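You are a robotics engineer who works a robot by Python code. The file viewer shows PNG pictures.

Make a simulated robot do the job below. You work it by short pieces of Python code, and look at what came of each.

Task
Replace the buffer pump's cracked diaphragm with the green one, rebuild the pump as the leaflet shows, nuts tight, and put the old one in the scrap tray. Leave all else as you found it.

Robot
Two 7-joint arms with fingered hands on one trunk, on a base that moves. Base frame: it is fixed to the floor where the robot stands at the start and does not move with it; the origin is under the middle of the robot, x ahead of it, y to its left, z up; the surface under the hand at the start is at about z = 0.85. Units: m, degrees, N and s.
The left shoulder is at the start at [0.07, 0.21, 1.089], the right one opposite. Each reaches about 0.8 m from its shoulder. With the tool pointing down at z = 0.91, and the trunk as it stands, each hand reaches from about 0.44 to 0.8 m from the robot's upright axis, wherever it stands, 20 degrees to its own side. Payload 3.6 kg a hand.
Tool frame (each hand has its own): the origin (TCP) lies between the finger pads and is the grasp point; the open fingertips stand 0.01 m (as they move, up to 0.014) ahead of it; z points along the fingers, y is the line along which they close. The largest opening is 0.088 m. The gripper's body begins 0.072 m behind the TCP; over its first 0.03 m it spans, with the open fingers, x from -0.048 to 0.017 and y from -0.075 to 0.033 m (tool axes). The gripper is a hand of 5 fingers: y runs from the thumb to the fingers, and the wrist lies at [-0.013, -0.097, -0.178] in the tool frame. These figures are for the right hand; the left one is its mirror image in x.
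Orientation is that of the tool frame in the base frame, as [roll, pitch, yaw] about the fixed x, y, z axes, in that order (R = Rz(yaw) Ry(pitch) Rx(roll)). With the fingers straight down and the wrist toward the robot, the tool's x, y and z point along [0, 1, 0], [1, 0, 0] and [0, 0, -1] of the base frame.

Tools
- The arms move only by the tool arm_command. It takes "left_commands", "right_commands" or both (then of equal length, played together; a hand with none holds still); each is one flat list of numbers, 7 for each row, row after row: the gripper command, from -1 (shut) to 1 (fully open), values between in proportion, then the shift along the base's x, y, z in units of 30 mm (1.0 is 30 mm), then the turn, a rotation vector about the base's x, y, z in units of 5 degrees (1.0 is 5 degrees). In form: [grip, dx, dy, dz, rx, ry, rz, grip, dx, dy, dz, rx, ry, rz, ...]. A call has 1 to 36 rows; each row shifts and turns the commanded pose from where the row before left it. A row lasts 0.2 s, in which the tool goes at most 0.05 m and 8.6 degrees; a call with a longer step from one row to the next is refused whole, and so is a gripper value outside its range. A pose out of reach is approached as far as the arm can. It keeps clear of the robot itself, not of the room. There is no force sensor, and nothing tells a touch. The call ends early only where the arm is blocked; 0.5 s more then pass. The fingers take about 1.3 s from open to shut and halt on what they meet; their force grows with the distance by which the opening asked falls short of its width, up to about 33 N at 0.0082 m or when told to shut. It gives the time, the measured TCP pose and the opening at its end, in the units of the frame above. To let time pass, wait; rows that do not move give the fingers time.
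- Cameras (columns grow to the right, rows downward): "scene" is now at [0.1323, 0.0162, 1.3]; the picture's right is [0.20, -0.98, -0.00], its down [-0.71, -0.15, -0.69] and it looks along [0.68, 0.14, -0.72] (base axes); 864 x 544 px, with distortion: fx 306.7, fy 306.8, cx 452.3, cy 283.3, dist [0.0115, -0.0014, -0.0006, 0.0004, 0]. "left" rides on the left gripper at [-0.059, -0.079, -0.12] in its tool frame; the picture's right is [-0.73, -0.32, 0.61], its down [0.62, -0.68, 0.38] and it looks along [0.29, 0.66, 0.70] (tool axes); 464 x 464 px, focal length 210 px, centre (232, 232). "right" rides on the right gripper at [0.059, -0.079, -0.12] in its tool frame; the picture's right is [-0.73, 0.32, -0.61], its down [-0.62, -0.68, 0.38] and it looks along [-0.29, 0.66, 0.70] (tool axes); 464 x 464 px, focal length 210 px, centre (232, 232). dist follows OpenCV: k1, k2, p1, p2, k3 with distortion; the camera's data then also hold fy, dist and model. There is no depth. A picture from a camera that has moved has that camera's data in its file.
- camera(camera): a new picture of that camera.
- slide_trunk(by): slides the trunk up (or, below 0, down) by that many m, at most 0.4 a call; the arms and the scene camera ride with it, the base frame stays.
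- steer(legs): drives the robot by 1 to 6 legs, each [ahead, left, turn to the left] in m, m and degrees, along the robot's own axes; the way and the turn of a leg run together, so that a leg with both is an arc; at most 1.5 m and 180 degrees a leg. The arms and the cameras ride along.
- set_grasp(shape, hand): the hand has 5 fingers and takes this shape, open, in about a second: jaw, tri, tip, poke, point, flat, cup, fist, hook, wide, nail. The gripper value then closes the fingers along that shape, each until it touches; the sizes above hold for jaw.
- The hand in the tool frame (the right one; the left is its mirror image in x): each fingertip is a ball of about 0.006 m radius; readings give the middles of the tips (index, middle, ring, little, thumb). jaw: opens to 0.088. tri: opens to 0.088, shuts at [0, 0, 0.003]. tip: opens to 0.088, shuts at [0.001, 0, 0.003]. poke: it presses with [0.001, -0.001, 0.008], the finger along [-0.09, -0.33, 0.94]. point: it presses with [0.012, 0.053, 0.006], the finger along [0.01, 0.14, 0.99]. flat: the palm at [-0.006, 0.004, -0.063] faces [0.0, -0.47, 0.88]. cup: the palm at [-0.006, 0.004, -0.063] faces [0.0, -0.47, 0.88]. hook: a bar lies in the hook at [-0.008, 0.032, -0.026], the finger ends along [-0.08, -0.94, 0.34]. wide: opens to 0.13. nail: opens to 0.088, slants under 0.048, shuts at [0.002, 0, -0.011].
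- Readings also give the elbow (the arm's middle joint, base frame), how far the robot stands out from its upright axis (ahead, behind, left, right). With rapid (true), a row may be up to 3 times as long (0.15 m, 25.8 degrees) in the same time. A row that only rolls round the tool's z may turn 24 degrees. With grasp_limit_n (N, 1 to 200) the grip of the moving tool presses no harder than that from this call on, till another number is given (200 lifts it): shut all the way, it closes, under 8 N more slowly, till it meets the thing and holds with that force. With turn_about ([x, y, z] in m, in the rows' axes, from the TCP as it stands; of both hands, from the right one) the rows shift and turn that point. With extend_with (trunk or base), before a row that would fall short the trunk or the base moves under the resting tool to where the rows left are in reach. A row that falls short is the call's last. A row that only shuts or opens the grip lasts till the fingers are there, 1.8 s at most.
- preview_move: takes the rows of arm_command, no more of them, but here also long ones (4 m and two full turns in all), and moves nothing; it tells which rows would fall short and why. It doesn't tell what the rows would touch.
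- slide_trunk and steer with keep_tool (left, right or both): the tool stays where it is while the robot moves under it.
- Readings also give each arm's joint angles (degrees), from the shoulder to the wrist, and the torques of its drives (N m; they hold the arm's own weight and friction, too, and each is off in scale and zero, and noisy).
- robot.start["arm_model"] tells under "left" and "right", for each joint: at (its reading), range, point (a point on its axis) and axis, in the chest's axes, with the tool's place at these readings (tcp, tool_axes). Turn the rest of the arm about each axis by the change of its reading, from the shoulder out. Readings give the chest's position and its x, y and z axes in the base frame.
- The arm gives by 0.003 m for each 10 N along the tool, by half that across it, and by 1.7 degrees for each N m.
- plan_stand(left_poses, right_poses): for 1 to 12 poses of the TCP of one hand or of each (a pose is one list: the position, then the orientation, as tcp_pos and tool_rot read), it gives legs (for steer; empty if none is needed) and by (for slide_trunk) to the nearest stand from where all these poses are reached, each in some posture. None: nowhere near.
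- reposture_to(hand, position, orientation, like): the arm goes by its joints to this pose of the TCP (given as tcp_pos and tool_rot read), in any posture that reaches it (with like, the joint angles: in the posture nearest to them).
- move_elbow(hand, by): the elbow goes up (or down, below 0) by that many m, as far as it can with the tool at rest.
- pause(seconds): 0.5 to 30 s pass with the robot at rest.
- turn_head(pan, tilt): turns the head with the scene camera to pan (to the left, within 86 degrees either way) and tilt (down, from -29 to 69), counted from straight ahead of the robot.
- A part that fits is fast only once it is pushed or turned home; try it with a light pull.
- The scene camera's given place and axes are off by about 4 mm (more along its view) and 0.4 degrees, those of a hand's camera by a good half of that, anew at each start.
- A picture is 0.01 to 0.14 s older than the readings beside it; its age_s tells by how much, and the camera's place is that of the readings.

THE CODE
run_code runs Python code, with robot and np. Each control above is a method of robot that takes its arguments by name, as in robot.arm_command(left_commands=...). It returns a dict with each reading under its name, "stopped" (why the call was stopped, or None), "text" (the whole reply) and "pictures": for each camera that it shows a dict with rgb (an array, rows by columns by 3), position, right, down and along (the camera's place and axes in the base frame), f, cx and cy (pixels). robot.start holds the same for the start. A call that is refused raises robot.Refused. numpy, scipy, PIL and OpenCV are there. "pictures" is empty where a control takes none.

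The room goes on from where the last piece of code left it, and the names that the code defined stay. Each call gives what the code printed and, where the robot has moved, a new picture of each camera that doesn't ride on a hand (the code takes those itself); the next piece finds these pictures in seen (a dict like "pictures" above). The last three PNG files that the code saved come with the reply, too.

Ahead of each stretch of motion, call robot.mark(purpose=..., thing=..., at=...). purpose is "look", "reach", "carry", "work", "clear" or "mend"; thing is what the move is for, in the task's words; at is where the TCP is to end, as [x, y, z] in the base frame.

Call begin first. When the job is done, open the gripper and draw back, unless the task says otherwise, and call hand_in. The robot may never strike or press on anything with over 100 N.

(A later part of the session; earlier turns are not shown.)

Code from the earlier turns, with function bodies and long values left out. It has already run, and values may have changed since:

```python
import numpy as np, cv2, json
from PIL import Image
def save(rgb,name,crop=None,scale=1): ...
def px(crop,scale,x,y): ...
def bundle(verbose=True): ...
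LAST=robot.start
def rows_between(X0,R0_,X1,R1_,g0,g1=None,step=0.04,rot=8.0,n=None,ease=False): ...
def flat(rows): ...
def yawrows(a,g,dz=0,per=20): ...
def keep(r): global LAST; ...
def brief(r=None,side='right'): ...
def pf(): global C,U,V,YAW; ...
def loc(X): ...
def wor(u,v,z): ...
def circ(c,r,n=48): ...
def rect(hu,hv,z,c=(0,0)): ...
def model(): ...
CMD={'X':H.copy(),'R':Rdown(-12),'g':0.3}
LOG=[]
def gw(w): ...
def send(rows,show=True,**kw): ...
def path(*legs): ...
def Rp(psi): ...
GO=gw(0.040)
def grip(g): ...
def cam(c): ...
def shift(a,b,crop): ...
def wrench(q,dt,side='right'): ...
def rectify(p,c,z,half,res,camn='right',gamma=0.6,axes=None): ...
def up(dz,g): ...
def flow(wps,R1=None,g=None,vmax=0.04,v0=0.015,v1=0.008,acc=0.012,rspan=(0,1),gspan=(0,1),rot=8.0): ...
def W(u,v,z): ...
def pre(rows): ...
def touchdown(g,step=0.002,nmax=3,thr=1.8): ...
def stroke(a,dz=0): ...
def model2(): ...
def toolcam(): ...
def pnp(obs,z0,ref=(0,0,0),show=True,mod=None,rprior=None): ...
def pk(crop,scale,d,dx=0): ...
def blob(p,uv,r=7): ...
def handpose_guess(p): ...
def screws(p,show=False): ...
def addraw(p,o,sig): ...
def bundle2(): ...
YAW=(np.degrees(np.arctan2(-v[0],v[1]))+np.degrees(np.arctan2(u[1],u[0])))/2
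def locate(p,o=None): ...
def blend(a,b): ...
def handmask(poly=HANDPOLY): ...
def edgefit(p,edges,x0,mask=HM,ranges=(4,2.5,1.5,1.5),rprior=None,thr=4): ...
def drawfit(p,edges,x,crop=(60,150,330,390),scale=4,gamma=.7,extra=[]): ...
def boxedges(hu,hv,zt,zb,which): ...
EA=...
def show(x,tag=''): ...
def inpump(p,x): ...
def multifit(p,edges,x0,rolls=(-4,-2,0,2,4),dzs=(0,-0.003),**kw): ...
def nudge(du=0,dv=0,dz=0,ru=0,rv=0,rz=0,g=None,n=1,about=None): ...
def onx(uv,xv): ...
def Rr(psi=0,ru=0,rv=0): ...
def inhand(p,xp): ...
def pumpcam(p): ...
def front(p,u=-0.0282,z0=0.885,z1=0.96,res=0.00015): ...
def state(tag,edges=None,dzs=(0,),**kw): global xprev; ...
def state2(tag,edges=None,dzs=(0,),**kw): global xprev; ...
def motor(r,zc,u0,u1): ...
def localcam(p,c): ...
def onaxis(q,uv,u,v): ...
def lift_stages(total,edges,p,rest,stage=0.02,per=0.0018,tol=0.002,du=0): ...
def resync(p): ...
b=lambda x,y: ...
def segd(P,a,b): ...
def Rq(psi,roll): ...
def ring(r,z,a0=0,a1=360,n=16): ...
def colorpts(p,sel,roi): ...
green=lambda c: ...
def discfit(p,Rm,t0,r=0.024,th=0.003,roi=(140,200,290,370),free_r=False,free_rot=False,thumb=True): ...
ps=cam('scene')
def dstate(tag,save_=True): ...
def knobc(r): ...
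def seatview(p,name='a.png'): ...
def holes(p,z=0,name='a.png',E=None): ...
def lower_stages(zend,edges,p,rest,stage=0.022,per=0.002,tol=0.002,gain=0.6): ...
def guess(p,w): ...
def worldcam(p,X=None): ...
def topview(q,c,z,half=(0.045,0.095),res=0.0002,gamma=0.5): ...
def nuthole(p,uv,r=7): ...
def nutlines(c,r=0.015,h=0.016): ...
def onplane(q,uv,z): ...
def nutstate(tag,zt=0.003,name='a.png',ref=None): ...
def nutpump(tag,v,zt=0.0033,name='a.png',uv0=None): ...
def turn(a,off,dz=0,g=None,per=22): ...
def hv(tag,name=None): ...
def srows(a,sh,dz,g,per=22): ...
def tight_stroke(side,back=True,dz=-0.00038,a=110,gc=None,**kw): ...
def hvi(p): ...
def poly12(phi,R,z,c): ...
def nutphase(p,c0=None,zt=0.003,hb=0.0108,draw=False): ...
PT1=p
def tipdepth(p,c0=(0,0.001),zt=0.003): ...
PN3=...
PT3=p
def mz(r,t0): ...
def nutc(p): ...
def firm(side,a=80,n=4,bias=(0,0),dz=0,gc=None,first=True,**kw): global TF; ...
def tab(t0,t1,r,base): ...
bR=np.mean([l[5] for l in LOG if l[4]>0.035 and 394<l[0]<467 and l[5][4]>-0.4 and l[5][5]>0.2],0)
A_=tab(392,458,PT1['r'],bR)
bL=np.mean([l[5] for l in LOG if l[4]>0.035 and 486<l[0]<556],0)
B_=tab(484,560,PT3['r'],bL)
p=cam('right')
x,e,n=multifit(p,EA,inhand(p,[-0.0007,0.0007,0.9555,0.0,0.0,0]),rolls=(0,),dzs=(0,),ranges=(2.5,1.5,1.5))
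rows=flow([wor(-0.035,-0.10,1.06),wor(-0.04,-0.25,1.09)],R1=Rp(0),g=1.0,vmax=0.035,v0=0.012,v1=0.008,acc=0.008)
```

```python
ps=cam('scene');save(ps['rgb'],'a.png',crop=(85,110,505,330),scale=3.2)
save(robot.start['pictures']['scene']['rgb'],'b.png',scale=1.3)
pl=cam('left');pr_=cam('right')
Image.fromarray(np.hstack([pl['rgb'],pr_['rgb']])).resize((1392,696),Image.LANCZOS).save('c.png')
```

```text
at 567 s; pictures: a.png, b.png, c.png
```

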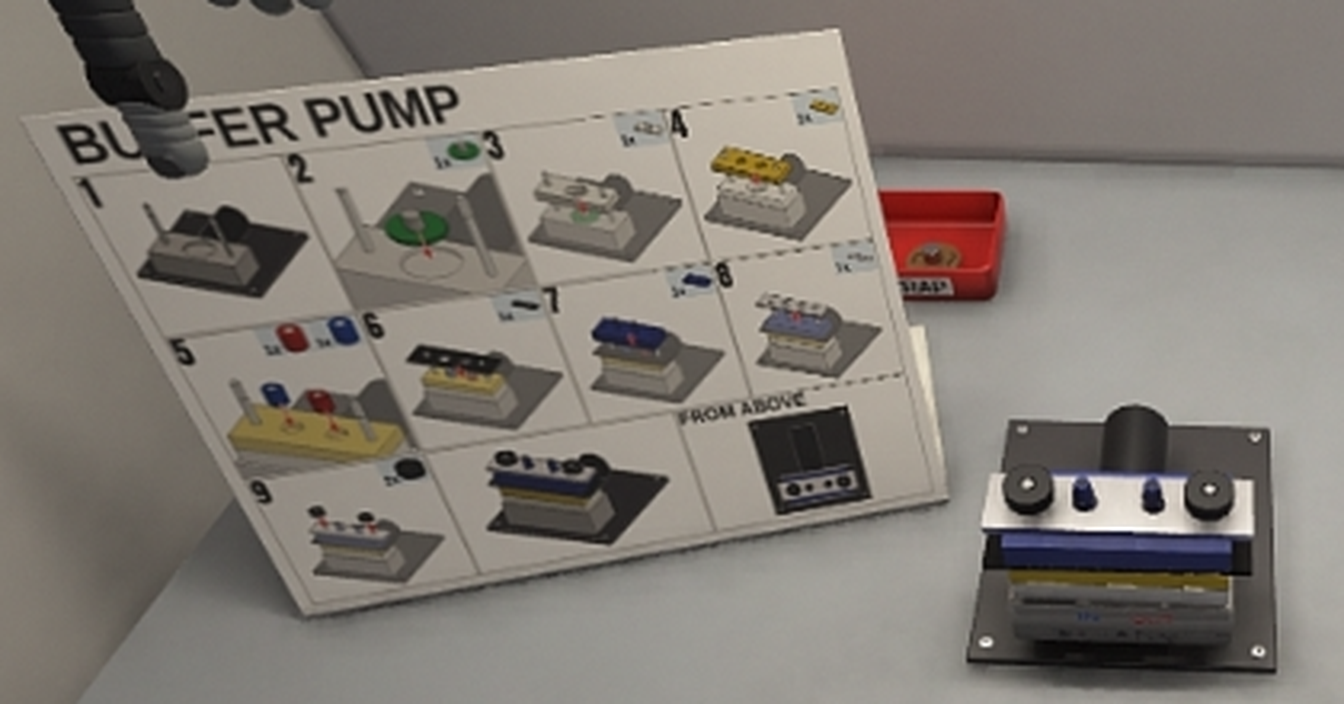

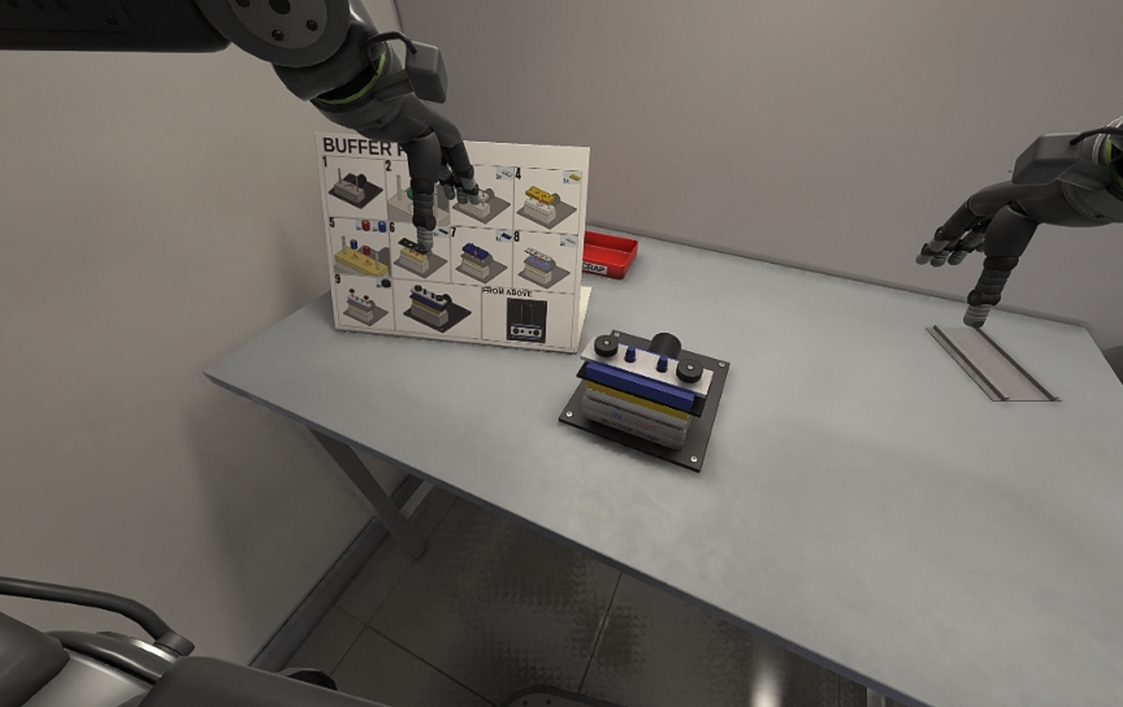

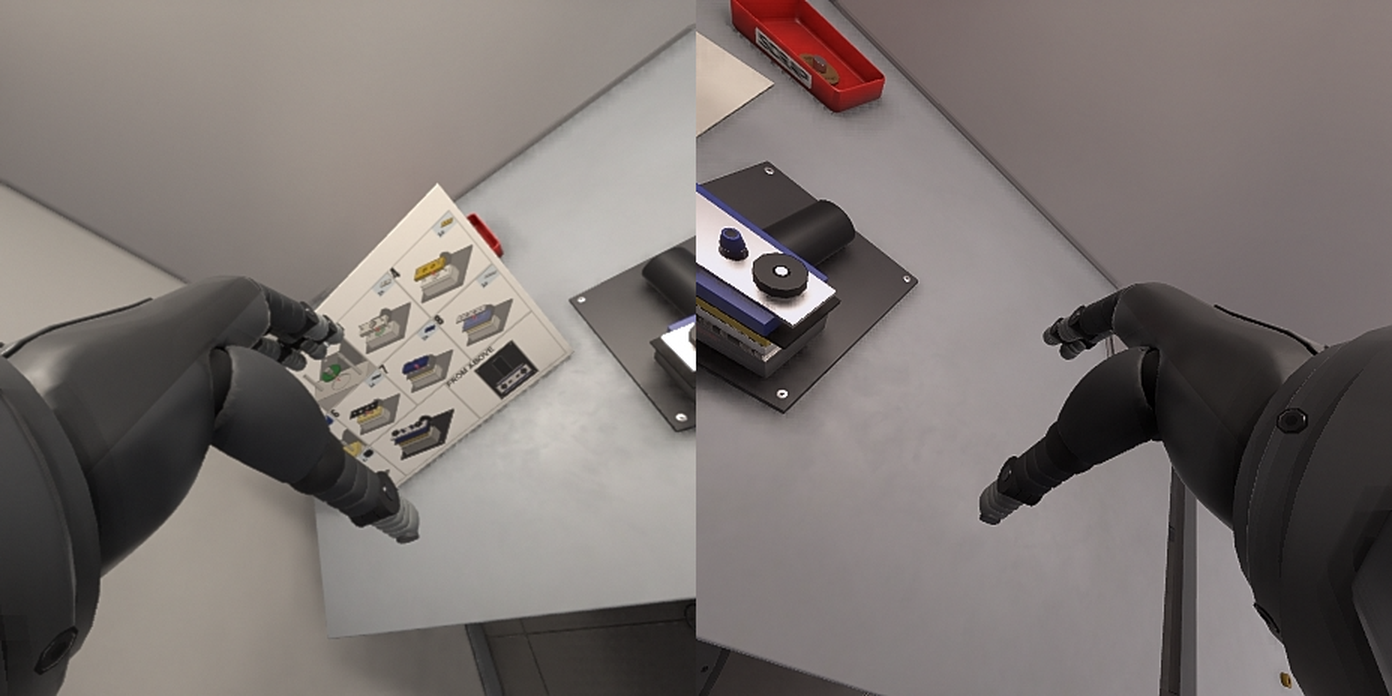

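Request:
hand_in()

```text
Handed in.
```

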